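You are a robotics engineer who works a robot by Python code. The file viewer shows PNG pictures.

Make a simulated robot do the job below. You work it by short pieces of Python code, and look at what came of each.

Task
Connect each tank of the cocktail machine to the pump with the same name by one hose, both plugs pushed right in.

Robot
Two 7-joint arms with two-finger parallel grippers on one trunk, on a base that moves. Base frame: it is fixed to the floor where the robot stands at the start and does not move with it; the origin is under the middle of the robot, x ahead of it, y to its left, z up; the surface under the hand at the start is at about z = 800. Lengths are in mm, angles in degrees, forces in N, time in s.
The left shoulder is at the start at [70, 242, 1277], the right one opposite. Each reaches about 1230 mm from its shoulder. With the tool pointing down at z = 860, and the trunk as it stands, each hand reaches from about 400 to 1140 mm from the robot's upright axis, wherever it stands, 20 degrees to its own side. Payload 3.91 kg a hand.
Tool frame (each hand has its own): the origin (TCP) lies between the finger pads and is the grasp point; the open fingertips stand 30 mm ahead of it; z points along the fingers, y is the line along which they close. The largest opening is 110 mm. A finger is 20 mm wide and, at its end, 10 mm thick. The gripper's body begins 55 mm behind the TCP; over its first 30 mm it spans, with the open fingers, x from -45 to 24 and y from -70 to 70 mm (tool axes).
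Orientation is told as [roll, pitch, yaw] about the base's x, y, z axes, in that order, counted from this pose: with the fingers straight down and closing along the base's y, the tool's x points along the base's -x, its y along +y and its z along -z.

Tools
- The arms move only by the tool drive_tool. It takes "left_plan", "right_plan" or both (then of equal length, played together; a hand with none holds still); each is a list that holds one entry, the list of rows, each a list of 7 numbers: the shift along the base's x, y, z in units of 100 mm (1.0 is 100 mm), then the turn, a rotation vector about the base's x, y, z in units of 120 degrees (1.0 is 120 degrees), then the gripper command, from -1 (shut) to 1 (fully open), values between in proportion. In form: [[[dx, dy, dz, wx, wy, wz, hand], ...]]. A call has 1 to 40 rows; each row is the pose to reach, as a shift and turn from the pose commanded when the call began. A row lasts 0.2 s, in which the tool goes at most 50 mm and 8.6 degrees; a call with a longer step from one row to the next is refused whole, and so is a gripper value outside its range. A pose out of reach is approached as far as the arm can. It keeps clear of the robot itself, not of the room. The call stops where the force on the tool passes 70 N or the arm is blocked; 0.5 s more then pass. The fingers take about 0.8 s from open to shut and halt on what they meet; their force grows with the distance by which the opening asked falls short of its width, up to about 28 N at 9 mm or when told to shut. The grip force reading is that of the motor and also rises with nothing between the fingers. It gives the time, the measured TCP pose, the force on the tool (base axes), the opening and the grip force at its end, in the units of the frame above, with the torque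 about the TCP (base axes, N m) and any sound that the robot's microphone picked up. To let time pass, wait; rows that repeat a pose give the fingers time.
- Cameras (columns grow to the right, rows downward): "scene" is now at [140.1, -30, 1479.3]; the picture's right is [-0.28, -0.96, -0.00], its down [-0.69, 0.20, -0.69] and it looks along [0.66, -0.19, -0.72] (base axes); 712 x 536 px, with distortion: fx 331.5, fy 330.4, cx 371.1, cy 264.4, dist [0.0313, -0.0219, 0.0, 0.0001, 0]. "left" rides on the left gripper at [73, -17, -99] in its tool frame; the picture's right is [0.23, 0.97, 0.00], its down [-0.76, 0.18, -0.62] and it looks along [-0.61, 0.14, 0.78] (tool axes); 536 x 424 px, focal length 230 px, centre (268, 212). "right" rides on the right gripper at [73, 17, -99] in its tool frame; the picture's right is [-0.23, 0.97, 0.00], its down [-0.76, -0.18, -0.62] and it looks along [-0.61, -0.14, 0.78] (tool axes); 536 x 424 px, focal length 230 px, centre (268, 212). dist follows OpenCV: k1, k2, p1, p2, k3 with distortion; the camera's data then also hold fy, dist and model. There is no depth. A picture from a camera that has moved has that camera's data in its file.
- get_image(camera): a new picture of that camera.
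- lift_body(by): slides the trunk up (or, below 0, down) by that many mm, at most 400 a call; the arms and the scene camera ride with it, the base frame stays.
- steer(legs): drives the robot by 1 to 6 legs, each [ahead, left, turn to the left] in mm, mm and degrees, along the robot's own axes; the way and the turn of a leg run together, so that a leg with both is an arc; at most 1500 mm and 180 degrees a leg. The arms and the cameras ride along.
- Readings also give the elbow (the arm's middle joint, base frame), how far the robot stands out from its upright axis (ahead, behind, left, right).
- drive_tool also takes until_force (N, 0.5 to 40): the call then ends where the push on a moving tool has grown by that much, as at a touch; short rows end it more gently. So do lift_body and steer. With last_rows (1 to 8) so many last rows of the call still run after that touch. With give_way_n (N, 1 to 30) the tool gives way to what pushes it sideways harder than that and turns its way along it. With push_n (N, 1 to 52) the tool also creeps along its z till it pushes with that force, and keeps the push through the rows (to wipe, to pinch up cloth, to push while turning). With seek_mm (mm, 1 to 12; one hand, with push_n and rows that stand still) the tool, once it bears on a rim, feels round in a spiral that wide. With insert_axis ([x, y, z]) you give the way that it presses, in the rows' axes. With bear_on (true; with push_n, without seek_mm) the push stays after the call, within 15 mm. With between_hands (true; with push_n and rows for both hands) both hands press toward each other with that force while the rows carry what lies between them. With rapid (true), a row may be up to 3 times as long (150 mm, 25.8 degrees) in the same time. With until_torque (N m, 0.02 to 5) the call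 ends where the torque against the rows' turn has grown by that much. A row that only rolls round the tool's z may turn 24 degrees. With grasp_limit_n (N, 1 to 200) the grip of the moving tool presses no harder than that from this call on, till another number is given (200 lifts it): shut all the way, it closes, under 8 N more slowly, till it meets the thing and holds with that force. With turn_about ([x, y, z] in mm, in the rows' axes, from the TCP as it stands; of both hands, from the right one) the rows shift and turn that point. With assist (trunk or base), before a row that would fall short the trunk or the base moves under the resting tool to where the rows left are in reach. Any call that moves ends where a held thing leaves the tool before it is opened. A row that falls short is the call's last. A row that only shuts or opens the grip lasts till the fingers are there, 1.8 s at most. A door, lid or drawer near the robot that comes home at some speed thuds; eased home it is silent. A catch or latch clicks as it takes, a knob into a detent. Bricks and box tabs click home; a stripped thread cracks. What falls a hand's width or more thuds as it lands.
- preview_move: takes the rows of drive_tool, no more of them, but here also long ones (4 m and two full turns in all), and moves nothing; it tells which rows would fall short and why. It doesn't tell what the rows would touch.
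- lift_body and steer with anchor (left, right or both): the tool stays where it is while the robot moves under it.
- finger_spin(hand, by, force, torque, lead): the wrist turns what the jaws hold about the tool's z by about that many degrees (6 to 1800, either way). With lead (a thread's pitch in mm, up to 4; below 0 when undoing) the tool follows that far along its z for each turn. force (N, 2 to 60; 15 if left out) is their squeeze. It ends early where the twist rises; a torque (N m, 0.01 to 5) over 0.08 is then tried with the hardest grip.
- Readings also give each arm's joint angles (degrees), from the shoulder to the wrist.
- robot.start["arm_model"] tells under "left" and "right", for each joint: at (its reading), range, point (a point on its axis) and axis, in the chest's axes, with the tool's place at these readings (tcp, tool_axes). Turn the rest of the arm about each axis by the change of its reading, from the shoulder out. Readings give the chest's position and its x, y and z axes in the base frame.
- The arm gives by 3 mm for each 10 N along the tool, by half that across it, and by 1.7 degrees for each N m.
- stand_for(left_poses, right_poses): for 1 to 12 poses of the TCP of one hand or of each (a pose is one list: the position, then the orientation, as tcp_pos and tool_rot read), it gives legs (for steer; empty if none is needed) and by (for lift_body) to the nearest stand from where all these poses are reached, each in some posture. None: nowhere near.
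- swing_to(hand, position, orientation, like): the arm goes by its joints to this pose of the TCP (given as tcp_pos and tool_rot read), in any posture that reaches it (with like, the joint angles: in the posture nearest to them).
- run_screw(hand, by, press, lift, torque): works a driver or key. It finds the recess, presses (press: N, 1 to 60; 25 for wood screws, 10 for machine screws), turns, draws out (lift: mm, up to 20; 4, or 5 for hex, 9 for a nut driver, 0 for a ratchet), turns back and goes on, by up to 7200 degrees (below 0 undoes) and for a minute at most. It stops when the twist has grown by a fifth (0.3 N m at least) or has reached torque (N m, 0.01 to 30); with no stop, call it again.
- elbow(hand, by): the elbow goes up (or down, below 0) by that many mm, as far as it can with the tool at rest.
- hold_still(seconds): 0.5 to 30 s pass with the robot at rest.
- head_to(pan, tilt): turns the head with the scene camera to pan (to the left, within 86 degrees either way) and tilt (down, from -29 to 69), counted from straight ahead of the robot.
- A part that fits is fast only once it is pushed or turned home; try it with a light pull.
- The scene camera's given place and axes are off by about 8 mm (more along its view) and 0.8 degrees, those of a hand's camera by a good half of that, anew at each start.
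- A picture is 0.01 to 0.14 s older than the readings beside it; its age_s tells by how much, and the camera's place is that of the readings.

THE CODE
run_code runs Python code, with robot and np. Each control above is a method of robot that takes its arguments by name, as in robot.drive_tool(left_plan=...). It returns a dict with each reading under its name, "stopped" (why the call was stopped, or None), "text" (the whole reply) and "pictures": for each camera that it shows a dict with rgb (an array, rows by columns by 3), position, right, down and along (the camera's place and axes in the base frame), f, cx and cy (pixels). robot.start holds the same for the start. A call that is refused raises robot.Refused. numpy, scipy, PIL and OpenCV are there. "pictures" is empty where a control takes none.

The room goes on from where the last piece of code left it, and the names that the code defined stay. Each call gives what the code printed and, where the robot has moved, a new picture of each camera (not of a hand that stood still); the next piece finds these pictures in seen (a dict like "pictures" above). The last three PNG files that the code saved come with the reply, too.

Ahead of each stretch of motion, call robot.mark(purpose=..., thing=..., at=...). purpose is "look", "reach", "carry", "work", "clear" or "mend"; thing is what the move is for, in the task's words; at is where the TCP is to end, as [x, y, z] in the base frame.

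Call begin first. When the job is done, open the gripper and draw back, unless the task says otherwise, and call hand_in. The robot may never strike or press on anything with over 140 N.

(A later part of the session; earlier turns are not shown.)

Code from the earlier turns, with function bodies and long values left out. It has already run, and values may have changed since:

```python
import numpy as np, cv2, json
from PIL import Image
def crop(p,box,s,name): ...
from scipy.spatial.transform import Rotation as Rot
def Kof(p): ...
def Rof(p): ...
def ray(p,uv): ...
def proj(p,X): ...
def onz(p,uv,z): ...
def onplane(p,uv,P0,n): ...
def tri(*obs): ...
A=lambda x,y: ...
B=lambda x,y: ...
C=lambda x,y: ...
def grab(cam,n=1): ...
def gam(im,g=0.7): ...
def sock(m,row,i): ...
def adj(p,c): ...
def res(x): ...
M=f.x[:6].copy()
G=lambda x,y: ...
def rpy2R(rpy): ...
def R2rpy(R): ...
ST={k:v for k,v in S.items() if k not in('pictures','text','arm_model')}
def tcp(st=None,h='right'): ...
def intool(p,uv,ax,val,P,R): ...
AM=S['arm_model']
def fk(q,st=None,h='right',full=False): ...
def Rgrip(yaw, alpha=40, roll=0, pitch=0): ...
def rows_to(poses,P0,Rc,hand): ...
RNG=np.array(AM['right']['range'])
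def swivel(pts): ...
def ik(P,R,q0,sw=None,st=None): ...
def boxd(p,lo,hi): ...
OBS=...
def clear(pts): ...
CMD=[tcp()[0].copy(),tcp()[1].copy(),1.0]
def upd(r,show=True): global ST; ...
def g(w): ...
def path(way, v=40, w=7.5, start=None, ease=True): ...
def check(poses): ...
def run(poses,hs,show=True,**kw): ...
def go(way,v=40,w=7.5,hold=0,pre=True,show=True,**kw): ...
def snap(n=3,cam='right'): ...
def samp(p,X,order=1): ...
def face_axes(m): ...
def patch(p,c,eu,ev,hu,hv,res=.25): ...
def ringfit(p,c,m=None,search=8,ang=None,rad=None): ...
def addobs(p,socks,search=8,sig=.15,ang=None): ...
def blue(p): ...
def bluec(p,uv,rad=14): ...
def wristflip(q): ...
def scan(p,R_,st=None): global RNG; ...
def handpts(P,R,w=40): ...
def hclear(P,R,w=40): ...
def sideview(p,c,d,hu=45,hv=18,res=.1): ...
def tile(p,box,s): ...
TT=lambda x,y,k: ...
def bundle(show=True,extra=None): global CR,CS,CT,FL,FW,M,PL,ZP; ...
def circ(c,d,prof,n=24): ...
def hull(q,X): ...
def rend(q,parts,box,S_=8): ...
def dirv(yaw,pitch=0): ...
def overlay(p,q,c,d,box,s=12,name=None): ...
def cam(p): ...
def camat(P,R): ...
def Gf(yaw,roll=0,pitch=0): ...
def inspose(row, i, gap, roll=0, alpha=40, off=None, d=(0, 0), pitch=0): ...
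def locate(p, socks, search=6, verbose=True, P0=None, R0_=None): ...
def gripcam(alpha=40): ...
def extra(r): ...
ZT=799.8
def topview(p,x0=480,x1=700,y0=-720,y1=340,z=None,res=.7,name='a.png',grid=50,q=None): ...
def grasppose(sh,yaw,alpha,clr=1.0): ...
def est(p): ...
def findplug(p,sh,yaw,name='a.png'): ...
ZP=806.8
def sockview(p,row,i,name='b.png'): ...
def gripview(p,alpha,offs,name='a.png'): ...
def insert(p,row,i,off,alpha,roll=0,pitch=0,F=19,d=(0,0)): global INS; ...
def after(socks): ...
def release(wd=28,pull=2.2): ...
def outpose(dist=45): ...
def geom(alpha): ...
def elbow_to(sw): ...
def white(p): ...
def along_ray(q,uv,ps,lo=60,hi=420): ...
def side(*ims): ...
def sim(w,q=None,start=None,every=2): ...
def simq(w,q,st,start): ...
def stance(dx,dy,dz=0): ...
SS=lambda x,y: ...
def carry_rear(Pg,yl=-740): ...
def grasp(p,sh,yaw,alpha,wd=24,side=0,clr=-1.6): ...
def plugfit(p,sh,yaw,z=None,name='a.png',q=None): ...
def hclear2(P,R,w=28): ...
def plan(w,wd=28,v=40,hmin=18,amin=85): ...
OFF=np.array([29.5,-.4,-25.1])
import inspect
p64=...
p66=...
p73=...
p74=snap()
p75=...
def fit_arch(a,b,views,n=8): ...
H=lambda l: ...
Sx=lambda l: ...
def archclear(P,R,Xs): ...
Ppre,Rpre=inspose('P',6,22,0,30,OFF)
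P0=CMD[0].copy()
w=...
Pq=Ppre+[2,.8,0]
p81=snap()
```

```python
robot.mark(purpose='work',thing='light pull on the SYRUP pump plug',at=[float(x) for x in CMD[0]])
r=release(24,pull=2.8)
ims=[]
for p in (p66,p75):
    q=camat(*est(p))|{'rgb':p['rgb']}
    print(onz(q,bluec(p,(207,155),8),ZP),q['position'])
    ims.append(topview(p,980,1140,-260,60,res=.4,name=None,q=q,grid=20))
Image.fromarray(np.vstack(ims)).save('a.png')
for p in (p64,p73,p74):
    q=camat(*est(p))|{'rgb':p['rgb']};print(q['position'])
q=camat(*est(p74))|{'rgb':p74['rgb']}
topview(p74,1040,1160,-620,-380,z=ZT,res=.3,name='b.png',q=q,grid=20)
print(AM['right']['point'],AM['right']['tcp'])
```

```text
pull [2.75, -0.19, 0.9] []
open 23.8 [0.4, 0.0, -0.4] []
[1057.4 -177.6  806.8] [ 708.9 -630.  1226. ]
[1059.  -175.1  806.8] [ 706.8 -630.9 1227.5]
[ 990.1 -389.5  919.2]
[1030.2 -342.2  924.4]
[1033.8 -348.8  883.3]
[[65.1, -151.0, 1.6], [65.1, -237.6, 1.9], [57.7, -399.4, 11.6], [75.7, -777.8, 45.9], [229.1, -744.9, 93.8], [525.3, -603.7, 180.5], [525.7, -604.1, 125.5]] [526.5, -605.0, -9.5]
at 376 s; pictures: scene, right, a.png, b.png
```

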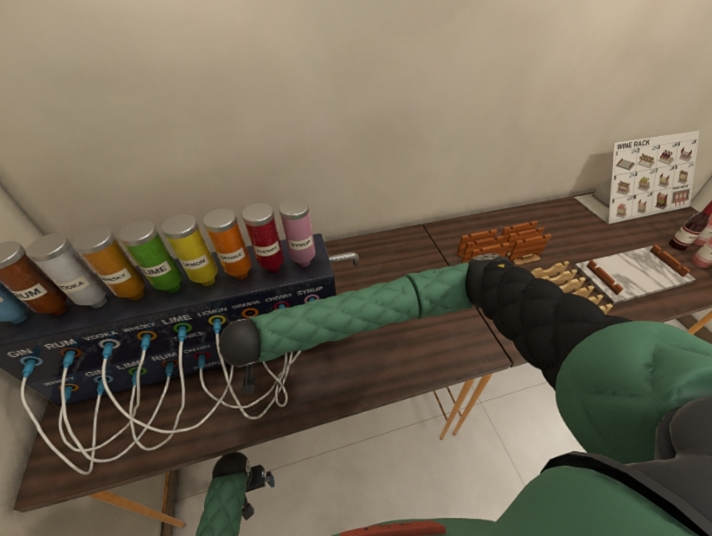

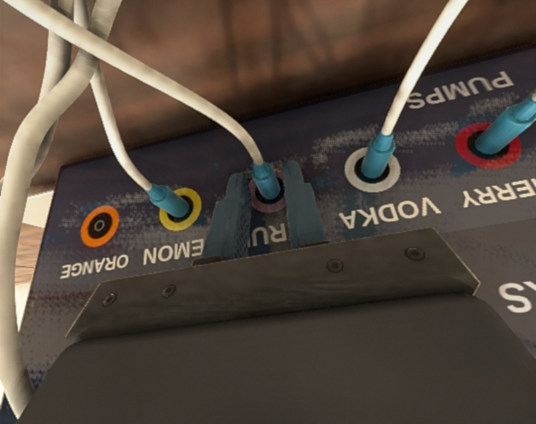

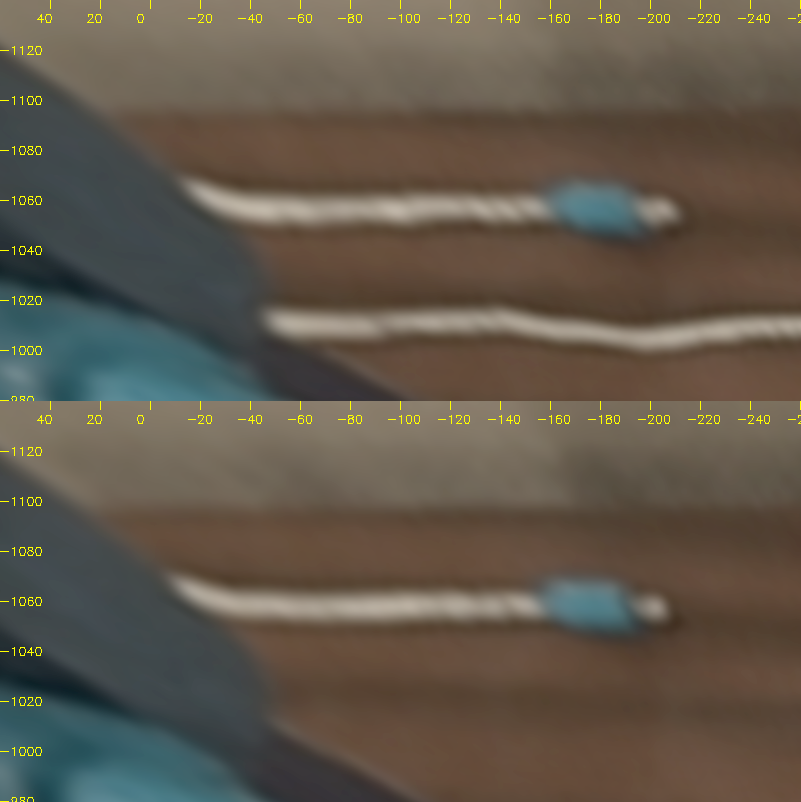

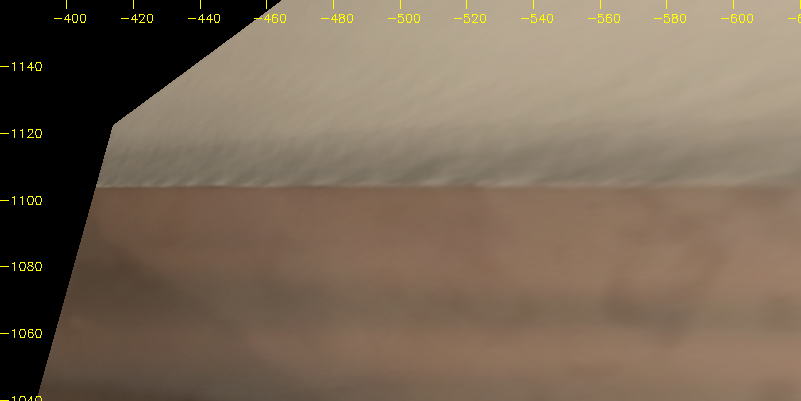

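```python
B0=np.array(ST['robot x, y, heading']);C0=np.array(ST['chest position'])
def stance2(bx,by,hd,dz=0):
    Rz=Rot.from_euler('z',hd-B0[2],degrees=True).as_matrix()
    st=dict(ST);st['chest position']=Rz@(C0-[B0[0],B0[1],0])+[bx,by,dz];st['chest axes']=np.array(ST['chest axes'])@Rz.T;return st
def clear2(pts,skip=('back',)):
    t=np.linspace(0,1,21)[:,None]
    seg=np.vstack([pts[1]+(pts[3]-pts[1])*t,pts[3]+(pts[4]-pts[3])*t,pts[4]+(pts[5]-pts[4])*t])
    d={k:boxd(seg,*v).min() for k,v in OBS.items() if k not in skip};k=min(d,key=d.get);return k,int(d[k])
Pg9,Rg9=grasppose([1058-13,-194],-86,30)
import time;t0=time.time()
for bx,by,hd,dz in [(150,-450,0,0),(200,-450,0,0),(100,-450,30,80),(150,-450,30,80),(150,-550,30,80),(150,-350,30,80),(150,-450,30,0),(150,-450,45,80),(200,-450,45,80),(150,-550,45,80),(200,-550,45,0),(200,-350,45,80)]:
    st=stance2(bx,by,hd,dz);q=np.array([67,15,-92,47,54,-88,131.]);out=[]
    for sw in (75,90,105,120):
        q,e=ik(Pg9,Rg9,q,sw,st);pts=fk(q,st,full=True)[2];m=np.minimum(q-RNG[:,0],RNG[:,1]-q)
        out.append(f'{sw}:{clear2(pts)[0][:2]}{clear2(pts)[1]} q4={q[3]:.0f} m{m.min():.0f}(j{m.argmin()+1})'+(f' E{e:.0f}' if e>1 else ''))
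    print(bx,by,hd,dz,' | '.join(out))
print(time.time()-t0)
```

```text
150 -450 0 0 75:ta9 q4=23 m0(j2) E50 | 90:ta13 q4=23 m0(j2) E50 | 105:ta18 q4=24 m0(j2) E52 | 120:ta23 q4=26 m0(j2) E53
200 -450 0 0 75:ta31 q4=26 m0(j2) E25 | 90:ta36 q4=27 m0(j2) E26 | 105:ta41 q4=28 m0(j2) E28 | 120:ta46 q4=30 m0(j2) E31
100 -450 30 80 75:ta0 q4=8 m6(j4) E7 | 90:ta0 q4=8 m6(j4) E7 | 105:ta0 q4=8 m6(j4) E7 | 120:ta0 q4=8 m6(j4) E7
150 -450 30 80 75:ta50 q4=34 m23(j6) | 90:ta55 q4=34 m24(j7) | 105:ta53 q4=34 m22(j7) | 120:ta53 q4=34 m22(j7)
150 -550 30 80 75:ta0 q4=8 m6(j4) E24 | 90:ta0 q4=8 m6(j4) E24 | 105:ta0 q4=8 m6(j4) E24 | 120:ta0 q4=8 m6(j4) E24
150 -350 30 80 75:ma63 q4=53 m19(j6) | 90:ta90 q4=53 m19(j7) | 105:ta93 q4=53 m16(j7) | 120:ta103 q4=53 m15(j7)
150 -450 30 0 75:ma50 q4=48 m15(j6) | 90:ma84 q4=48 m19(j7) | 105:ta102 q4=48 m17(j7) | 120:ta92 q4=48 m16(j7)
150 -450 45 80 75:ma76 q4=54 m18(j6) | 90:ma112 q4=54 m15(j7) | 105:ta123 q4=54 m12(j7) | 120:ta129 q4=54 m11(j7)
200 -450 45 80 75:ma100 q4=63 m13(j7) | 90:ma137 q4=63 m8(j7) | 105:ma157 q4=63 m5(j7) | 120:ma165 q4=63 m4(j7)
150 -550 45 80 75:ta73 q4=34 m22(j6) | 90:ta78 q4=34 m20(j7) | 105:ta75 q4=34 m19(j7) | 120:ta72 q4=34 m19(j7)
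200 -550 45 0 75:ma100 q4=57 m11(j6) | 90:ma129 q4=57 m8(j7) | 105:ma149 q4=57 m6(j7) | 120:ma157 q4=57 m6(j7)
200 -350 45 80 75:ma94 q4=73 m14(j7) | 90:ma138 q4=73 m8(j7) | 105:ma162 q4=73 m4(j7) | 120:ma171 q4=73 m2(j7)
5.3075480461120605
at 376 s; pictures: none, as the robot has not moved
```

```python
q=np.array([60,30,-90,0,40,-90,100.])
for a in (120,130,137,141,144):
    q[3]=a;pts=fk(q,full=True)[2];print(a,np.linalg.norm(pts[5]-pts[1]).round())
tests={'T6':inspose('T',6,27,0,30,OFF),'P8':inspose('P',8,27,42,30,OFF),'tail':grasppose([650,-670],-65,30),'mid1':(np.array([640,-420,1020.]),Rgrip(50,30,10)),'mid2':(np.array([775,-590,1240.]),Rgrip(66,30)),'over':(np.array([600,-380,1064.]),Rgrip(-18,33))}
for bx,by,hd,dz in [(150,-400,35,0),(150,-400,35,80),(120,-350,40,80),(120,-350,40,0),(100,-300,45,80),(170,-350,25,0),(170,-350,25,80),(200,-300,15,0),(200,-300,15,80),(150,-250,25,80)]:
    st=stance2(bx,by,hd,dz);q=np.array([67,15,-92,47,54,-88,131.]);out=[]
    for sw in (85,100,115):
        q,e=ik(Pg9,Rg9,q,sw,st);pts=fk(q,st,full=True)[2];m=np.minimum(q-RNG[:,0],RNG[:,1]-q)
        out.append(f'{sw}:{clear2(pts)[0][:2]}{clear2(pts)[1]} m{m.min():.0f}(j{m.argmin()+1})'+(f' E{e:.0f}' if e>1 else ''))
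    print(bx,by,hd,dz,pts[1].round(),' | '.join(out),{k:int(np.linalg.norm(P_-190*R_[:,2]-pts[1])) for k,(P_,R_) in tests.items()})
```

```text
120 585.0
130 508.0
137 452.0
141 419.0
144 394.0
150 -400 35 0 [ 347. -553. 1400.] 85:ma86 m16(j7) | 100:ma120 m13(j7) | 115:ta129 m11(j7) {'T6': 486, 'P8': 448, 'tail': 475, 'mid1': 337, 'mid2': 408, 'over': 312}
150 -400 35 80 [ 347. -553. 1480.] 85:ma91 m19(j7) | 100:ta101 m16(j7) | 115:ta104 m14(j7) {'T6': 526, 'P8': 518, 'tail': 545, 'mid1': 393, 'mid2': 415, 'over': 363}
120 -350 40 80 [ 329. -486. 1480.] 85:ma85 m20(j7) | 100:ta94 m17(j7) | 115:ta103 m15(j7) {'T6': 485, 'P8': 513, 'tail': 558, 'mid1': 403, 'mid2': 455, 'over': 338}
120 -350 40 0 [ 329. -486. 1400.] 85:ma76 m17(j6) | 100:ma115 m14(j7) | 115:ta122 m12(j7) {'T6': 441, 'P8': 442, 'tail': 490, 'mid1': 349, 'mid2': 449, 'over': 282}
100 -300 45 80 [ 320. -417. 1480.] 85:ta78 m22(j7) | 100:ta87 m18(j7) | 115:ta103 m15(j7) {'T6': 447, 'P8': 514, 'tail': 575, 'mid1': 419, 'mid2': 496, 'over': 321}
170 -350 25 0 [ 337. -535. 1400.] 85:ma81 m17(j6) | 100:ma117 m14(j7) | 115:ta123 m12(j7) {'T6': 475, 'P8': 448, 'tail': 481, 'mid1': 343, 'mid2': 423, 'over': 305}
170 -350 25 80 [ 337. -535. 1480.] 85:ma88 m20(j7) | 100:ta94 m17(j7) | 115:ta99 m15(j7) {'T6': 517, 'P8': 518, 'tail': 550, 'mid1': 398, 'mid2': 430, 'over': 357}
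200 -300 15 0 [ 332. -512. 1400.] 85:ma78 m17(j6) | 100:ma116 m14(j7) | 115:ta122 m12(j7) {'T6': 459, 'P8': 445, 'tail': 485, 'mid1': 345, 'mid2': 436, 'over': 294}
200 -300 15 80 [ 332. -512. 1480.] 85:ma87 m20(j7) | 100:ta93 m17(j7) | 115:ta100 m15(j7) {'T6': 502, 'P8': 516, 'tail': 554, 'mid1': 401, 'mid2': 442, 'over': 348}
150 -250 25 80 [ 317. -435. 1480.] 85:ta76 m22(j7) | 100:ta84 m18(j7) | 115:ta98 m16(j7) {'T6': 459, 'P8': 515, 'tail': 573, 'mid1': 418, 'mid2': 489, 'over': 328}
at 376 s; pictures: none, as the robot has not moved
```

```python
ps=snap(1,'scene');qs=cam(ps)
for uv in [(443,438),(455,434),(176,515),(182,524)]: print('foot',onz(qs,uv,0))
Rc=CMD[1]
wR=[(outpose(32),Rc,g(24)),([646,-161,990],Rc,g(24)),([630,-172,1072],Rgrip(0,31),g(26)),([610,-350,1098],Rgrip(-14,34),g(30)),([625,-640,1110],Rgrip(-45,34),g(38)),([630,-820,1115],Rgrip(-66,32),g(44))]
q=sim(wR,every=3)
BT=(150,-395,36)
def ride(P_,R_,bt,f=1.):
    b=B0+f*(np.array(bt)-B0);Rz=Rot.from_euler('z',b[2]-B0[2],degrees=True).as_matrix();return Rz@(np.array(P_)-[B0[0],B0[1],0])+[b[0],b[1],0],Rz@R_,b
for f in (.25,.5,.75,1):
    P_,R_,b=ride(wR[-1][0],wR[-1][1],BT,f);st=stance2(*b);pts=fk(q,st,full=True)[2];print(f,P_.round(),clear(pts),hclear(P_,R_,44),pts[3].round())
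st=stance2(*BT)
pre9=Pg9+[-6,14,55]
wI=[([1005,-400,1060],Rgrip(-58,30),g(44)),([1030,-240,980],Rgrip(-80,30),g(44)),(pre9,Rg9,g(44)),(Pg9,Rg9,g(44))]
for sw0 in (None,100,110):
    q1,e=ik(P_,R_,q,sw0,st);print('sw0',sw0,q1.round(),fk(q1,st,full=True)[2][3].round())
    poses,hs=path(wI,start=(P_,R_,0));qq=q1
    for k,(a,b_) in enumerate(poses):
        qq,e=ik(a,b_,qq,st=st);pts=fk(qq,st,full=True)[2]
        if k%3==0 or k==len(poses)-1: print('  ',a.round(),qq.round(),round(e,1),round(swivel(pts)),clear2(pts),hclear2(a,b_,44))
```

```text
foot [ 552.9 -762.     0. ]
foot [ 553.1 -821.5    0. ]
foot [591.7 347.9   0. ]
foot [555.5 323.5   0. ]
0 [ 651. -161.  919.] [ 56.  20. -92. 113.  25. -91.  93.] 0.0 sw 71 ('mach', 125) ('mach', 13)
3 [ 638. -165. 1044.] [  61.   20.  -86.  122.   33. -101.   93.] 0.0 sw 70 ('tanks', 150) ('mach', 26)
6 [ 618. -232. 1088.] [  62.   26.  -83.  130.   34. -108.   98.] 0.0 sw 71 ('tanks', 178) ('mach', 46)
9 [ 610. -368. 1099.] [  60.   41.  -80.  138.   34. -108.  101.] 0.0 sw 75 ('tanks', 213) ('mach', 55)
12 [ 616. -486. 1105.] [  59.   54.  -77.  140.   36. -106.  105.] 0.0 sw 79 ('tanks', 223) ('tanks', 129)
15 [ 623. -605. 1109.] [  58.   67.  -73.  138.   39. -101.  108.] 0.0 sw 85 ('tanks', 268) ('mach', 200)
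18 [ 628. -723. 1113.] [ 57.  78. -71. 133.  44. -96. 110.] 0.0 sw 91 ('tanks', 342) ('rack', 198)
21 [ 630. -820. 1115.] [ 56.  84. -70. 127.  49. -92. 111.] 0.0 sw 94 ('rack', 387) ('rack', 184)
0.25 [ 734. -755. 1115.] ('tanks', 341) ('rack', 188) [  351. -1038.  1362.]
0.5 [ 822. -678. 1115.] ('tanks', 273) ('spout', 147) [  488. -1018.  1362.]
0.75 [ 892. -593. 1115.] ('tanks', 204) ('spout', 108) [ 615. -981. 1362.]
1 [ 943. -503. 1115.] ('tanks', 147) ('tanks', 67) [ 730. -929. 1362.]
sw0 None [ 56.  84. -70. 127.  49. -92. 111.] [ 730. -929. 1362.]
   [ 956. -488. 1107.] [ 57.  81. -70. 124.  50. -95. 115.] 0.0 93 ('tanks', 139) (71, 'tanks')
   [1003. -405. 1063.] [  58.   66.  -69.  109.   53. -106.  132.] 0.0 86 ('tanks', 159) (58, 'back')
   [1023. -300. 1014.] [  58.   51.  -69.   95.   54. -112.  145.] 0.0 80 ('mach', 168) (35, 'back')
   [1033. -196.  948.] [  58.   38.  -69.   78.   53. -112.  153.] 0.0 75 ('mach', 121) (26, 'back')
   [1041. -157.  849.] [  56.   30.  -71.   64.   50. -105.  154.] 0.0 74 ('mach', 65) (18, 'back')
   [1043. -165.  831.] [  55.   30.  -71.   63.   50. -103.  153.] 0.0 75 ('mach', 61) (16, 'back')
sw0 100 [ 102.   84. -118.  127.   51.  -88.  115.] [ 739. -922. 1404.]
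   [ 956. -488. 1107.] [ 101.   80. -118.  124.   53.  -89.  119.] 0.0 101 ('tanks', 139) (71, 'tanks')
   [1003. -405. 1063.] [  95.   65. -116.  109.   65.  -92.  141.] 0.0 106 ('tanks', 162) (58, 'back')
   [1023. -300. 1014.] [  89.   51. -113.   95.   74.  -93.  154.] 0.0 107 ('tanks', 185) (35, 'back')
   [1033. -196.  948.] [  83.   38. -111.   78.   79.  -93.  162.] 0.0 107 ('mach', 176) (26, 'back')
   [1041. -157.  849.] [  76.   30. -110.   64.   80.  -88.  161.] 0.0 108 ('tanks', 137) (18, 'back')
   [1043. -165.  831.] [  74.   29. -111.   63.   79.  -87.  161.] 0.0 109 ('mach', 135) (16, 'back')
sw0 110 [ 128.   80. -147.  127.   53.  -84.  118.] [ 748. -909. 1448.]
   [ 956. -488. 1107.] [ 125.   76. -146.  124.   56.  -83.  124.] 0.0 109 ('tanks', 139) (71, 'tanks')
   [1003. -405. 1063.] [ 112.   59. -139.  109.   72.  -82.  145.] 0.0 118 ('tanks', 163) (58, 'back')
   [1023. -300. 1014.] [ 102.   45. -133.   95.   83.  -82.  157.] 0.0 122 ('mach', 187) (35, 'back')
   [1033. -196.  948.] [  93.   33. -129.   78.   91.  -82.  163.] 0.0 123 ('mach', 177) (26, 'back')
   [1041. -157.  849.] [  84.   26. -128.   64.   93.  -79.  162.] 0.0 124 ('tanks', 139) (18, 'back')
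   [1043. -165.  831.] [  82.   25. -128.   63.   93.  -78.  161.] 0.0 125 ('tanks', 133) (16, 'back')
at 376 s; pictures: none, as the robot has not moved
```

```python
wR=[(outpose(32),Rc,g(24)),([646,-161,990],Rc,g(24)),([630,-172,1072],Rgrip(0,31),g(26)),([610,-350,1098],Rgrip(-14,34),g(30)),([625,-640,1110],Rgrip(-48,34),g(38)),([630,-850,1115],Rgrip(-78,32),g(44))]
if plan(wR,24,v=36,hmin=10):
    robot.mark(purpose='clear',thing='SYRUP pump plug',at=[630.,-850.,1115.])
    r=go(wR,v=36)
    q=np.array(ST['right_joint angles']);B0=np.array(ST['robot x, y, heading']);C0=np.array(ST['chest position'])
    for f in (.5,.75,1):
        P_,R_,b=ride(CMD[0],CMD[1],BT,f);st=stance2(*b);pts=fk(q,st,full=True)[2];print(f,P_.round(),clear(pts),hclear(P_,R_,44),pts[3].round())
```

```text
plan 25 (('mach', 124), array([ 56.,  84., -69., 124.,  52., -96., 119.]), np.float64(0.0)) (18, 'mach')
every row is in reach
t 381.7 stop None | P [630.1, -850.0, 1113.7] [0.0, -32.1, -78.0] F [0.6, 0.4, -0.6] w 42.8 0.1
   q [55.1, 83.4, -67.5, 124.6, 51.6, -98.0, 119.1] sw 93 ('rack', 386) chest [56.7, -272.4, 1396.7]
   + right joints allow a turn about the tool's z of [50.0, -290.0]
0.5 [ 831. -707. 1115.] ('tanks', 286) ('spout', 162) [  490. -1020.  1354.]
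0.75 [ 905. -620. 1115.] ('tanks', 217) ('spout', 128) [ 618. -983. 1354.]
1 [ 961. -527. 1115.] ('tanks', 165) ('mach', 101) [ 733. -930. 1354.]
at 382 s; pictures: scene, right
```

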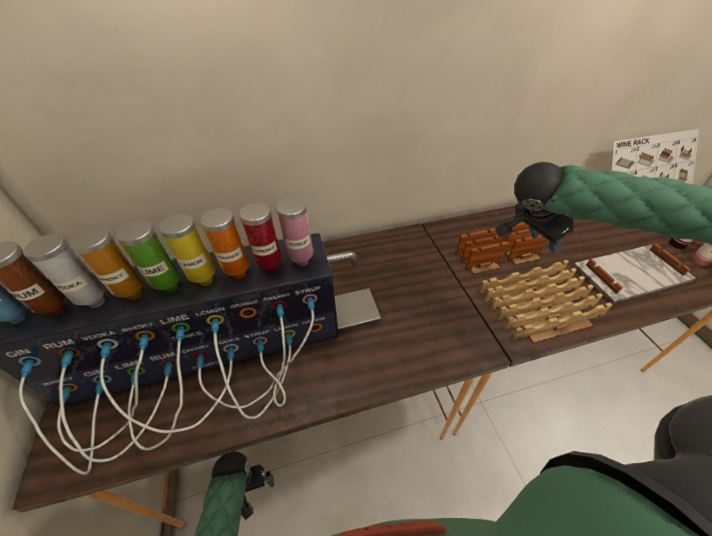

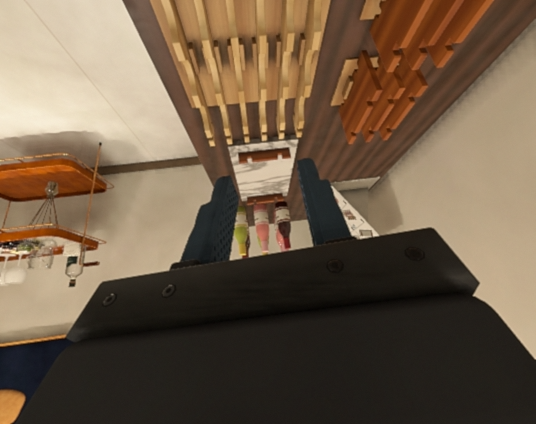

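```python
def leg_to(bt):
    b=np.array(ST['robot x, y, heading']);th=np.radians(bt[2]-b[2]);k=1 if abs(th)<1e-6 else 2*np.sin(th/2)/th
    a=np.radians(b[2])+th/2;d=np.array(bt[:2])-b[:2]
    return [float((np.cos(a)*d[0]+np.sin(a)*d[1])/k),float((-np.sin(a)*d[0]+np.cos(a)*d[1])/k),float(np.degrees(th))]
L=leg_to(BT);print(L)
robot.mark(purpose='reach',thing='near plug of the hose for ORANGE',at=[float(x) for x in Pg9])
r=upd(robot.steer(legs=[L]));CMD[0],CMD[1]=tcp()
print(ST['robot x, y, heading'],ST['left_tcp_pos'],ST['stands out'])
```

```text
[55.84770043217304, -154.4114979152769, 35.9]
t 383.9 stop None | P [958.9, -529.7, 1114.7] [0.2, -32.1, -42.3] F [-1.1, 0.5, 0.1] w 42.8 0.1
   q [55.1, 83.5, -67.5, 124.8, 51.6, -98.1, 119.2] sw 93 ('tanks', 167) chest [157.7, -397.7, 1397.6]
[154.2, -403.8, 35.7] [364.1, 57.2, 446.7] [631.0, 270.0, 352.0, 866.0]
at 384 s; pictures: scene, right, left
```

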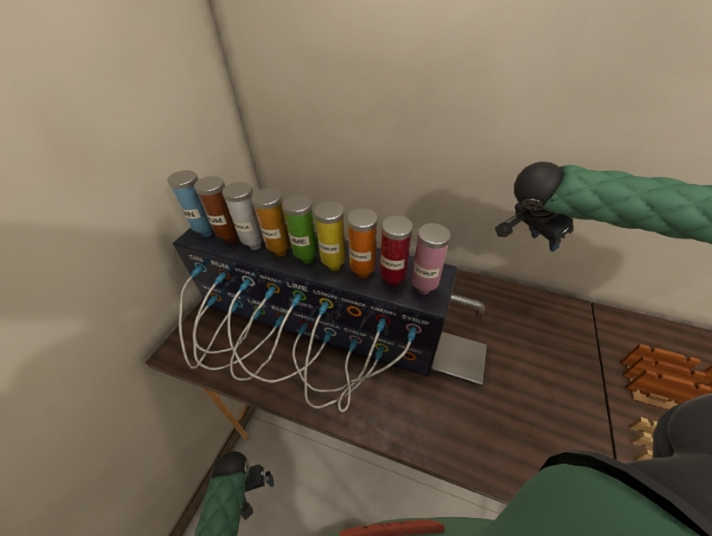

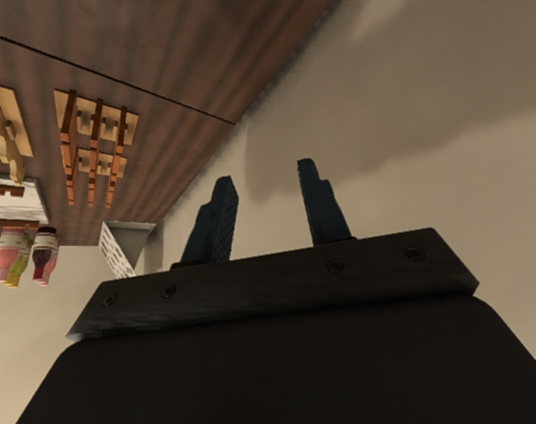

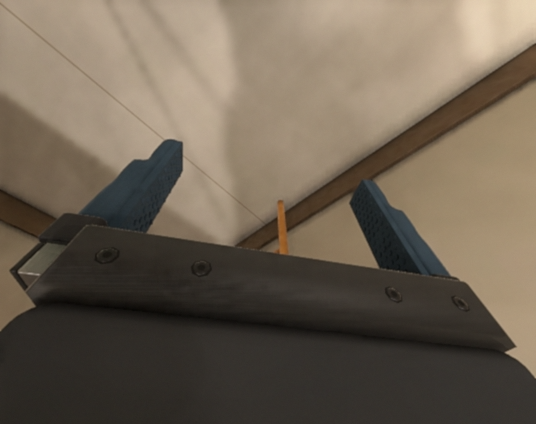

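```python
ps=snap(3,'scene');qs=cam(ps)
for row,i in [('T',6),('P',8),('T',5),('T',8),('T',3)]:
    uv,x,sc=ringfit(qs|{'rgb':ps['rgb']},sock(M,row,i),search=5);print(row,i,uv,x,round(sc))
pl=grab('left',3)
for uv in [(5,190),(50,212),(240,243),(300,208),(500,66)]: print('left floor',uv,onz(pl,uv,0))
for uv in [(5,222),(28,233),(300,224),(520,88)]:
    print('skirt top',uv,[onz(pl,uv,z).round() for z in (60,80,100)])
for uv in [(208,10),(232,100),(256,180)]:
    o,v=ray(qs,uv);print('corner',[(o+v*(y-o[1])/v[1]).round() for y in (365,375,385)])
Image.fromarray(gam(pl['rgb'])).resize((1072,848)).save('a.png')
q=np.array(ST['right_joint angles'])
for sw0 in (None,98,102,106):
    q1,e=ik(CMD[0],CMD[1],q,sw0);print('sw0',sw0,q1.round(),fk(q1,full=True)[2][3].round())
    poses,hs=path(wI);qq=q1
    for k,(a,b_) in enumerate(poses):
        qq,e=ik(a,b_,qq);pts=fk(qq,full=True)[2]
        if k%4==0 or k==len(poses)-1: print('  ',a.round(),qq.round(),round(e,1),round(swivel(pts)),clear2(pts),hclear2(a,b_,44))
```

```text
T 6 [353.8 310.9] [-0.3  1.4] 129
P 8 [407.8 355.3] [1.2 2.1] 105
T 5 [326.  302.7] [-1.   2.1] 89
T 8 [413.3 327.9] [0.1 2. ] 68
T 3 [273.  287.4] [-1.6  2.7] 69
left floor (5, 190) [1102.5 -216.3    0. ]
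left floor (50, 212) [1094.  -104.4    0. ]
left floor (240, 243) [756.9 366.3   0. ]
left floor (300, 208) [515.7 378.6   0. ]
left floor (500, 66) [ -0.9 350.7   0. ]
skirt top (5, 222) [array([1142., -162.,   60.]), array([1107., -155.,   80.]), array([1073., -149.,  100.])]
skirt top (28, 233) [array([1141., -106.,   60.]), array([1107., -102.,   80.]), array([1073.,  -97.,  100.])]
skirt top (300, 224) [array([527., 383.,  60.]), array([518., 367.,  80.]), array([509., 351., 100.])]
skirt top (520, 88) [array([ 12., 378.,  60.]), array([ 24., 363.,  80.]), array([ 37., 347., 100.])]
corner [array([1098.,  365., 1458.]), array([1110.,  375., 1456.]), array([1122.,  385., 1454.])]
corner [array([1096.,  365., 1250.]), array([1108.,  375., 1245.]), array([1120.,  385., 1240.])]
corner [array([1106.,  365.,  984.]), array([1118.,  375.,  975.]), array([1129.,  385.,  967.])]
sw0 None [ 55.  83. -68. 124.  52. -97. 119.] [ 733. -933. 1354.]
   [ 968. -509. 1107.] [  55.   80.  -68.  122.   52. -100.  121.] 0.0 92 ('tanks', 159) (92, 'mach')
   [1011. -370. 1047.] [  57.   60.  -68.  104.   53. -110.  137.] 0.0 82 ('tanks', 165) (49, 'back')
   [1031. -231.  974.] [  57.   41.  -67.   83.   53. -114.  152.] 0.0 75 ('mach', 135) (28, 'back')
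   [1041. -157.  849.] [  55.   29.  -70.   63.   49. -105.  153.] 0.0 73 ('mach', 61) (18, 'back')
   [1043. -165.  831.] [  55.   29.  -70.   62.   49. -104.  153.] 0.0 73 ('mach', 57) (16, 'back')
sw0 98 [  89.   84. -104.  124.   54.  -94.  121.] [ 740. -928. 1388.]
   [ 968. -509. 1107.] [  88.   80. -104.  122.   55.  -95.  125.] 0.0 98 ('tanks', 159) (92, 'mach')
   [1011. -370. 1047.] [  84.   61. -102.  104.   65.  -98.  144.] 0.0 100 ('tanks', 171) (49, 'back')
   [1031. -231.  974.] [ 78.  43. -99.  83.  72. -99. 159.] 0.0 98 ('mach', 182) (28, 'back')
   [1041. -157.  849.] [  70.   30. -100.   63.   72.  -93.  160.] 0.0 99 ('mach', 128) (18, 'back')
   [1043. -165.  831.] [  69.   30. -100.   62.   72.  -92.  159.] 0.0 99 ('mach', 120) (16, 'back')
sw0 102 [ 113.   82. -130.  124.   55.  -91.  124.] [ 746. -922. 1418.]
   [ 968. -509. 1107.] [ 112.   78. -130.  122.   58.  -90.  128.] 0.0 104 ('tanks', 159) (92, 'mach')
   [1011. -370. 1047.] [ 101.   57. -125.  104.   72.  -88.  148.] 0.0 112 ('tanks', 173) (49, 'back')
   [1031. -231.  974.] [  90.   40. -120.   83.   84.  -89.  162.] 0.0 114 ('mach', 182) (28, 'back')
   [1041. -157.  849.] [  79.   27. -119.   63.   86.  -84.  162.] 0.0 115 ('tanks', 136) (18, 'back')
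   [1043. -165.  831.] [  78.   27. -119.   62.   86.  -83.  161.] 0.0 116 ('tanks', 133) (16, 'back')
sw0 106 [ 127.   79. -146.  124.   57.  -88.  126.] [ 751. -914. 1447.]
   [ 968. -509. 1107.] [ 124.   75. -145.  122.   60.  -86.  130.] 0.0 109 ('tanks', 159) (92, 'mach')
   [1011. -370. 1047.] [ 108.   53. -137.  104.   76.  -82.  150.] 0.0 120 ('tanks', 174) (49, 'back')
   [1031. -231.  974.] [  96.   37. -130.   83.   90.  -83.  162.] 0.0 122 ('mach', 182) (28, 'back')
   [1041. -157.  849.] [  83.   25. -128.   63.   93.  -80.  162.] 0.0 124 ('tanks', 138) (18, 'back')
   [1043. -165.  831.] [  82.   25. -128.   62.   93.  -78.  161.] 0.0 124 ('tanks', 132) (16, 'back')
at 384 s; pictures: a.png
```

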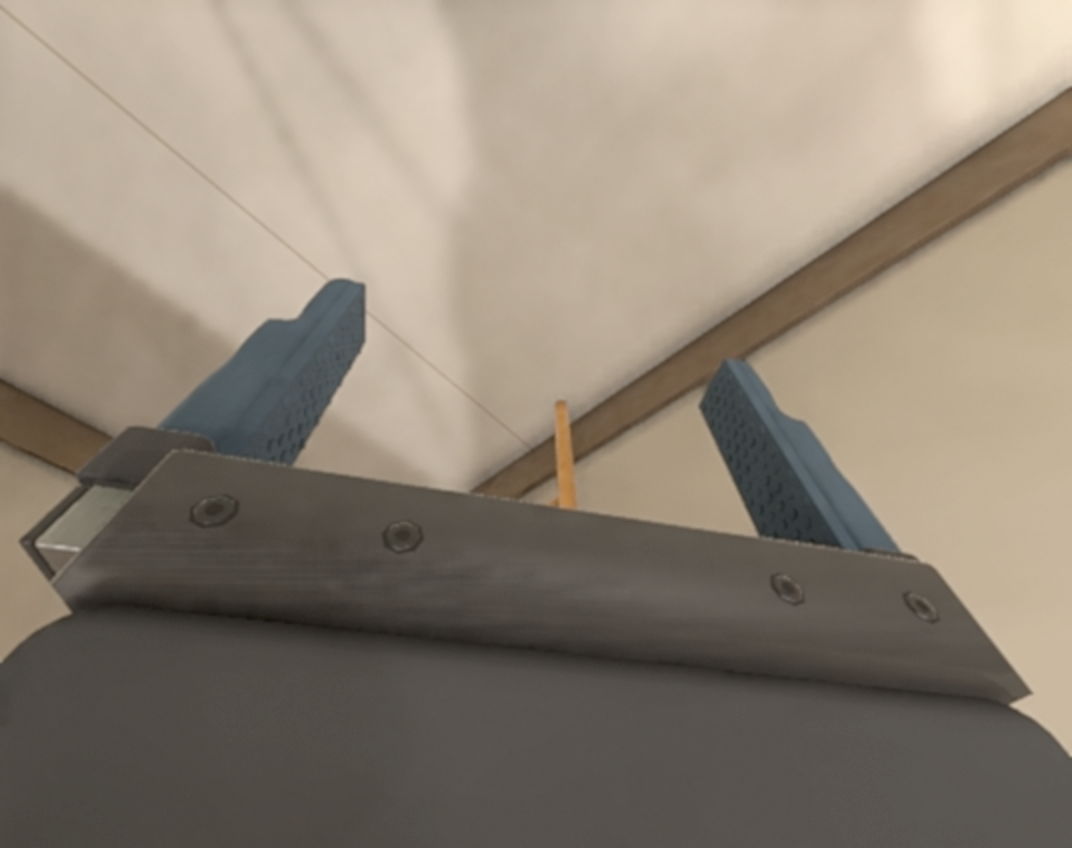

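```python
r=upd(robot.elbow(hand='right',by=45))
wI=[([1000,-400,1060],Rgrip(-58,30),g(44)),([1024,-250,990],Rgrip(-80,30),g(44)),([1032,-160,905],Rgrip(-86,30),g(44))]
poses,hs=path(wI);qq=np.array(ST['right_joint angles'])
for k,(a,b_) in enumerate(poses+[(Pg9,Rg9)]):
    qq,e=ik(a,b_,qq);pts=fk(qq,full=True)[2]
    if k%2==0 or k>=len(poses)-1: print('  ',a.round(),qq.round(),round(e,1),round(swivel(pts)),clear2(pts),hclear2(a,b_,44))
if swivel(pts)>95 and plan(wI,44,v=32,hmin=20,amin=75):
    r=go(wI,v=32)
    p83=snap()
```

```text
t 386.4 stop None | P [960.1, -531.2, 1114.8] [0.2, -32.1, -42.4] F [0.3, 0.6, -0.7] w 42.8 0.0
   q [95.6, 83.5, -110.7, 124.6, 53.9, -94.0, 122.2] sw 99 ('tanks', 169) chest [157.1, -398.8, 1399.3]
   [ 967. -509. 1106.] [  95.   80. -111.  121.   56.  -94.  126.] 0.0 100 ('tanks', 158) (91, 'mach')
   [ 990. -439. 1077.] [  92.   69. -110.  113.   61.  -95.  136.] 0.0 102 ('tanks', 150) (68, 'mach')
   [1007. -368. 1046.] [  88.   60. -109.  104.   67.  -96.  146.] 0.0 103 ('tanks', 168) (54, 'back')
   [1018. -295. 1015.] [  85.   51. -107.   94.   72.  -97.  155.] 0.0 103 ('tanks', 181) (40, 'back')
   [1026. -229.  975.] [  81.   42. -105.   83.   76.  -97.  161.] 0.0 102 ('mach', 180) (32, 'back')
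   [1031. -172.  919.] [  77.   34. -105.   72.   77.  -95.  163.] 0.0 102 ('mach', 163) (27, 'back')
   [1032. -160.  905.] [  76.   32. -104.   69.   77.  -94.  163.] 0.0 102 ('tanks', 154) (27, 'back')
   [1043. -165.  831.] [  72.   29. -105.   61.   76.  -89.  160.] 0.0 104 ('mach', 128) (16, 'back')
plan 15 (('back', 86), array([  76.,   32., -105.,   69.,   77.,  -94.,  163.]), np.float64(0.0)) (27, 'back')
every row is in reach
t 390.6 stop None | P [1034.6, -159.8, 903.7] [-0.3, -30.2, -85.7] F [0.4, 0.2, -0.2] w 42.8 0.0
   q [77.4, 33.0, -105.7, 71.2, 77.7, -94.0, 163.7] sw 103 ('back', 89) chest [159.6, -392.5, 1398.8]
   + right joints allow a turn about the tool's z of [10.0, -330.0]
at 391 s; pictures: scene, right
```

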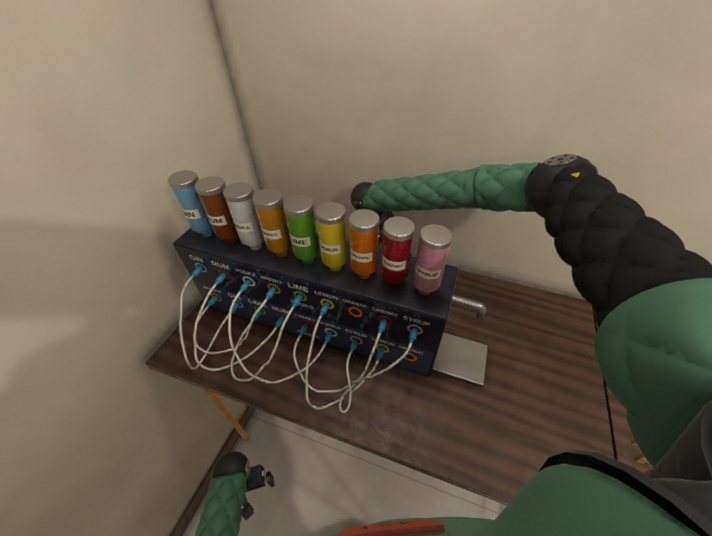

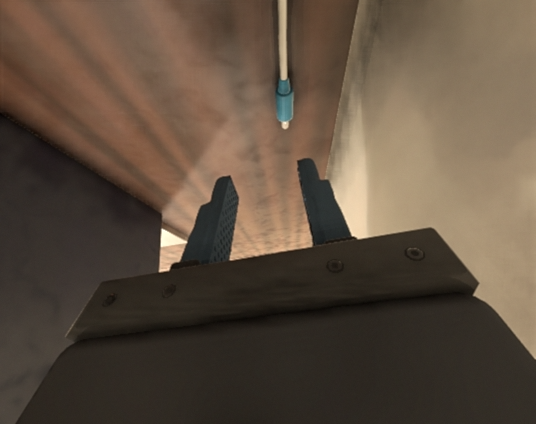

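```python
sh,yw,sc=findplug(p83,[1058,-194],-90);print(sh,yw,sc,est(p83)[0],p83['P'])
q=camat(*est(p83))|{'rgb':p83['rgb']}
topview(p83,1020,1140,-300,-60,z=ZT,res=.3,name='b.png',q=q,grid=20)
for uv in [(68,338),(104,281),(432,227),(480,288),(473,295),(536,400)]:
    o,v=ray(CT,uv);print(uv,[(o+v*(x-o[0])/v[0]).round(1) for x in (24,)], (o+v*(-55-o[2])/v[2]).round(1))
```

```text
[1055.3 -196.3  806.8] -92.40399411941966 9.83 [1033.1 -159.   904. ] [1034.6 -159.8  903.7]
(68, 338) [array([ 24. , -49.8, -74.3])] [-11.5 -96.8 -55. ]
(104, 281) [array([ 24., -50., -56.])] [ 22.8 -51.5 -55. ]
(432, 227) [array([ 24. ,  53. , -56.1])] [ 22.8  53.8 -55. ]
(480, 288) [array([ 24. ,  52.5, -75. ])] [-13.5  76.7 -55. ]
(473, 295) [array([ 24. ,  50.3, -76.3])] [-18.   75.6 -55. ]
(536, 400) [array([ 24. ,  48. , -93.4])] [-191.8  168.7  -55. ]
at 391 s; pictures: a.png, b.png
```

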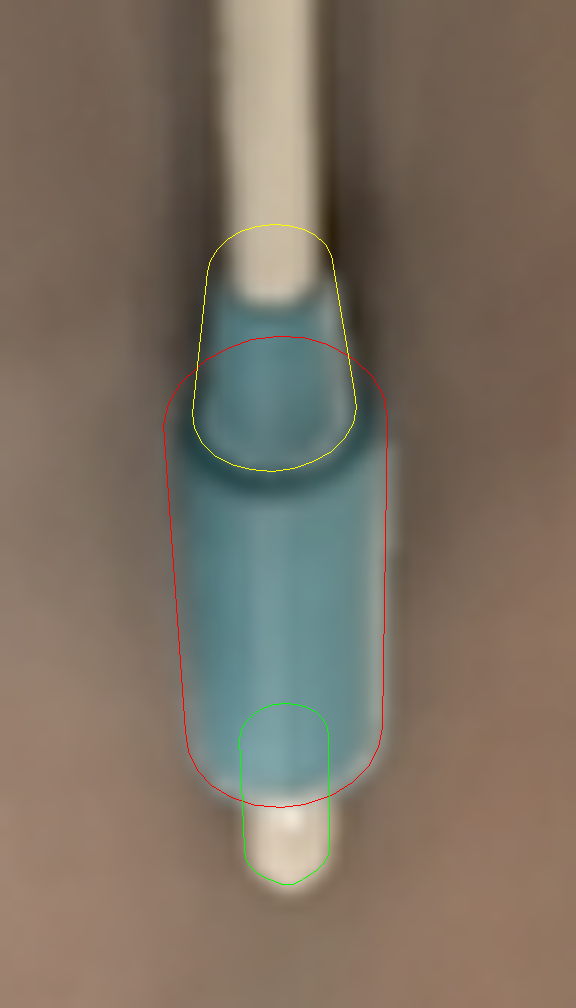

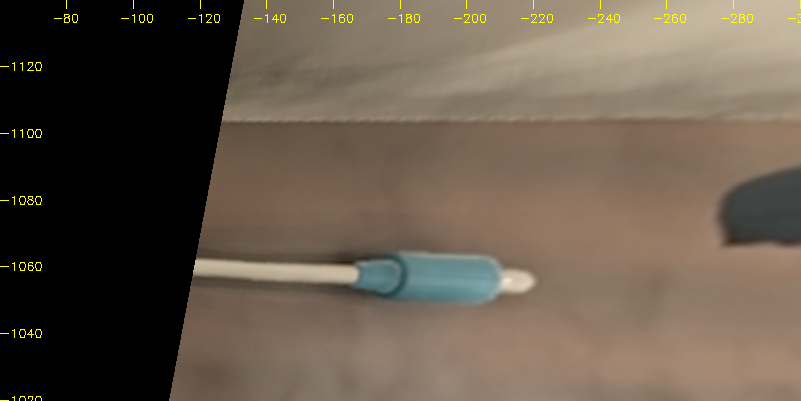

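```python
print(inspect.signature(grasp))
Pg,Rg=grasppose(sh,-87,30);Pg=Pg-8.5*dirv(3)
qq,e=ik(Pg,Rg,np.array(ST['right_joint angles']));print(Pg,qq.round(),clear2(fk(qq,full=True)[2]),hclear2(Pg,Rg,44))
robot.mark(purpose='reach',thing='near plug of the hose for ORANGE',at=[float(x) for x in Pg])
r=grasp(p83,sh,-87,30,44,side=-8.5)
p84=snap();gripview(p84,30,[[29.5,-.4,-25.1,0]])
```

```text
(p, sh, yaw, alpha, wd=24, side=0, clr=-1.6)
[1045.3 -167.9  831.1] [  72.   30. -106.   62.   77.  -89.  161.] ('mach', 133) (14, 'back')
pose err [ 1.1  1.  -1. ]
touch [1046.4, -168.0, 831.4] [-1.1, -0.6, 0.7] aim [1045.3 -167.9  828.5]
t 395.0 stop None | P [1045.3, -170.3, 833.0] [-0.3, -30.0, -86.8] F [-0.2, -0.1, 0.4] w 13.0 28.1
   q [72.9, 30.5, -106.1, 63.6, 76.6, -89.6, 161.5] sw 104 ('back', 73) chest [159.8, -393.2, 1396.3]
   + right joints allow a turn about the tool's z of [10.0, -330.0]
at 395 s; pictures: scene, right, a.png
```

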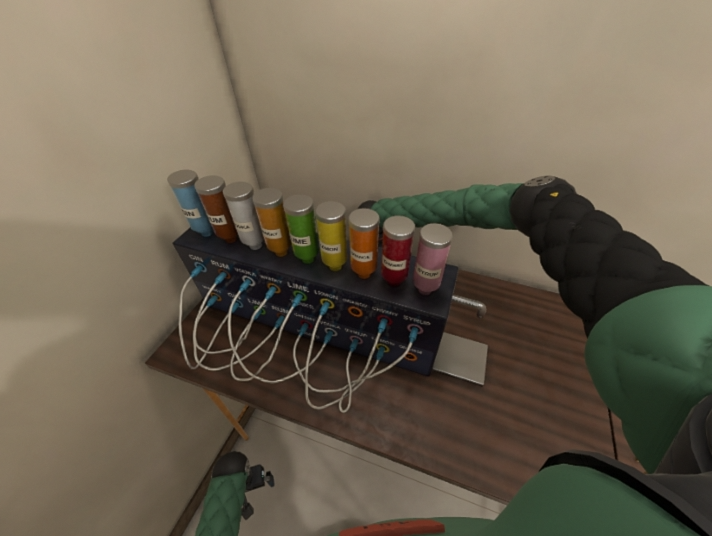

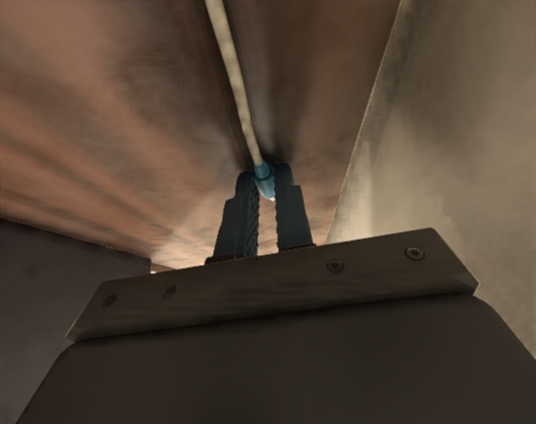

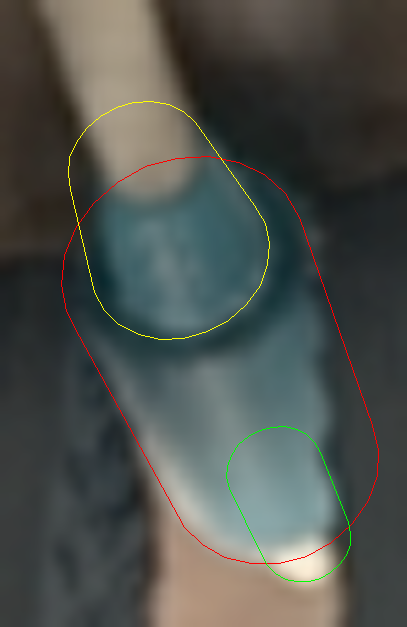

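```python
P0=CMD[0].copy()
wL=[(P0+[-10,-10,70],Rgrip(-86,30),-1),([1022,-280,1030],Rgrip(-78,30),-1),([1005,-400,1170],Rgrip(-64,30),-1),([1000,-445,1255],Rgrip(-55,30),-1)]
poses,hs=path(wL);qq=np.array(ST['right_joint angles'])
for k,(a,b_) in enumerate(poses):
    qq,e=ik(a,b_,qq);pts=fk(qq,full=True)[2]
    if k%2==0 or k>=len(poses)-1: print('  ',a.round(),qq.round(),round(e,1),round(swivel(pts)),clear2(pts),hclear2(a,b_,14))
B0=np.array(ST['robot x, y, heading']);C0=np.array(ST['chest position']);BT2=(51,-268,0)
for f in (0,.25,.5,.75,1):
    P_,R_,b=ride(wL[-1][0],wL[-1][1],BT2,f);st=stance2(*b);pts=fk(qq,st,full=True)[2];d=R_[:,2].copy();d[2]=0;d/=np.linalg.norm(d)
    print(f,P_.round(),clear(pts),hclear(P_,R_,14),'tail',(P_-130*d)[:2].round())
```

```text
[1043. -169.  857.] [  74.   31. -106.   66.   77.  -91.  162.] 0.0 104 ('mach', 144) (16, 'back')
   [1033. -189.  929.] [  79.   37. -106.   76.   77.  -95.  163.] 0.0 103 ('mach', 170) (25, 'back')
   [1026. -242.  990.] [  83.   45. -106.   87.   76.  -97.  161.] 0.0 103 ('mach', 187) (32, 'back')
   [1020. -297. 1050.] [  88.   52. -106.   96.   75. -100.  157.] 0.0 102 ('tanks', 191) (39, 'back')
   [1012. -351. 1108.] [  92.   59. -106.  104.   73. -102.  151.] 0.0 100 ('tanks', 194) (47, 'back')
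   [1005. -400. 1169.] [  97.   66. -105.  110.   72. -104.  143.] 0.0 98 ('tanks', 210) (55, 'back')
   [1001. -438. 1239.] [ 102.   72. -103.  114.   71. -107.  132.] 0.0 94 ('tanks', 247) (61, 'back')
   [1000. -445. 1255.] [ 103.   73. -103.  115.   71. -108.  129.] 0.0 93 ('tanks', 259) (62, 'back')
0 [1000. -445. 1255.] ('back', 166) ('back', 62) tail [ 925. -339.]
0.25 [ 958. -542. 1255.] ('back', 196) ('back', 102) tail [ 900. -425.]
0.5 [ 895. -635. 1255.] ('back', 244) ('back', 163) tail [ 857. -510.]
0.75 [ 813. -720. 1255.] ('back', 312) ('back', 245) tail [ 795. -591.]
1 [ 714. -795. 1255.] ('back', 396) ('tanks', 320) tail [ 715. -665.]
at 395 s; pictures: none, as the robot has not moved
```

```python
Ppre,Rpre=inspose('P',8,27,42,30,OFF)
if plan(wL,14,v=34,hmin=15,amin=70):
    robot.mark(purpose='carry',thing='hose for ORANGE to the ORANGE pump',at=[float(x) for x in Ppre])
    r=go(wL,v=34)
```

```text
plan 17 (('back', 73), array([ 103.,   73., -103.,  115.,   71., -108.,  129.]), np.float64(0.0)) (24, 'back')
every row is in reach
t 398.9 stop None | P [1002.2, -446.6, 1254.3] [-0.5, -29.9, -54.9] F [-0.5, -0.5, -0.1] w 13.0 28.1
   q [104.8, 72.4, -104.2, 115.4, 71.4, -108.5, 129.8] sw 94 ('back', 170) chest [159.1, -397.1, 1396.7]
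   + right joints allow a turn about the tool's z of [40.0, -300.0]
at 399 s; pictures: scene, right
```

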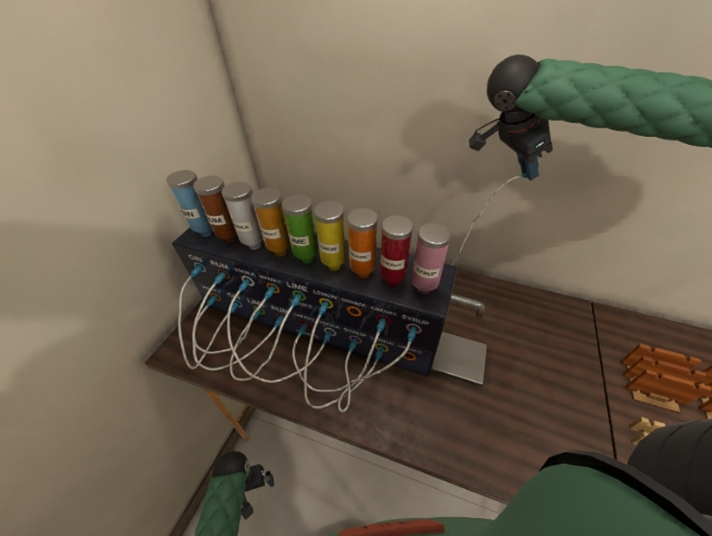

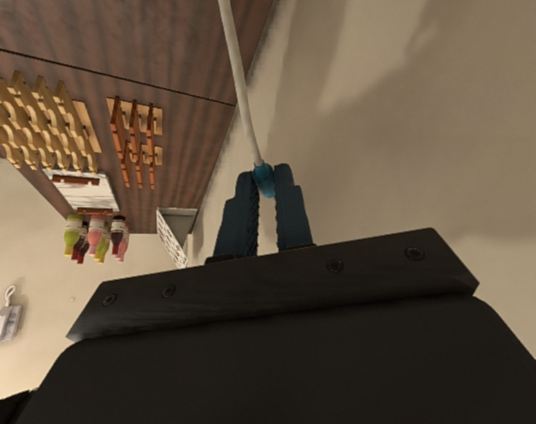

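```python
L=leg_to(BT2);print(L)
r=upd(robot.steer(legs=[L]));CMD[0],CMD[1]=tcp()
print(ST['robot x, y, heading'],ST['left_tcp_pos'])
ps=snap(1,'scene')
```

```text
[-57.400916996830674, 163.27307968437572, -35.7]
t 404.3 stop None | P [710.8, -804.3, 1253.3] [-0.6, -29.9, -90.7] F [0.1, 0.7, -0.4] w 13.0 26.8
   q [104.8, 72.4, -104.2, 115.2, 71.3, -108.4, 129.7] sw 94 ('back', 402) chest [56.5, -270.8, 1395.7]
[48.0, -264.0, -0.2] [489.5, -21.5, 446.1]
at 405 s; pictures: scene, right, left
```

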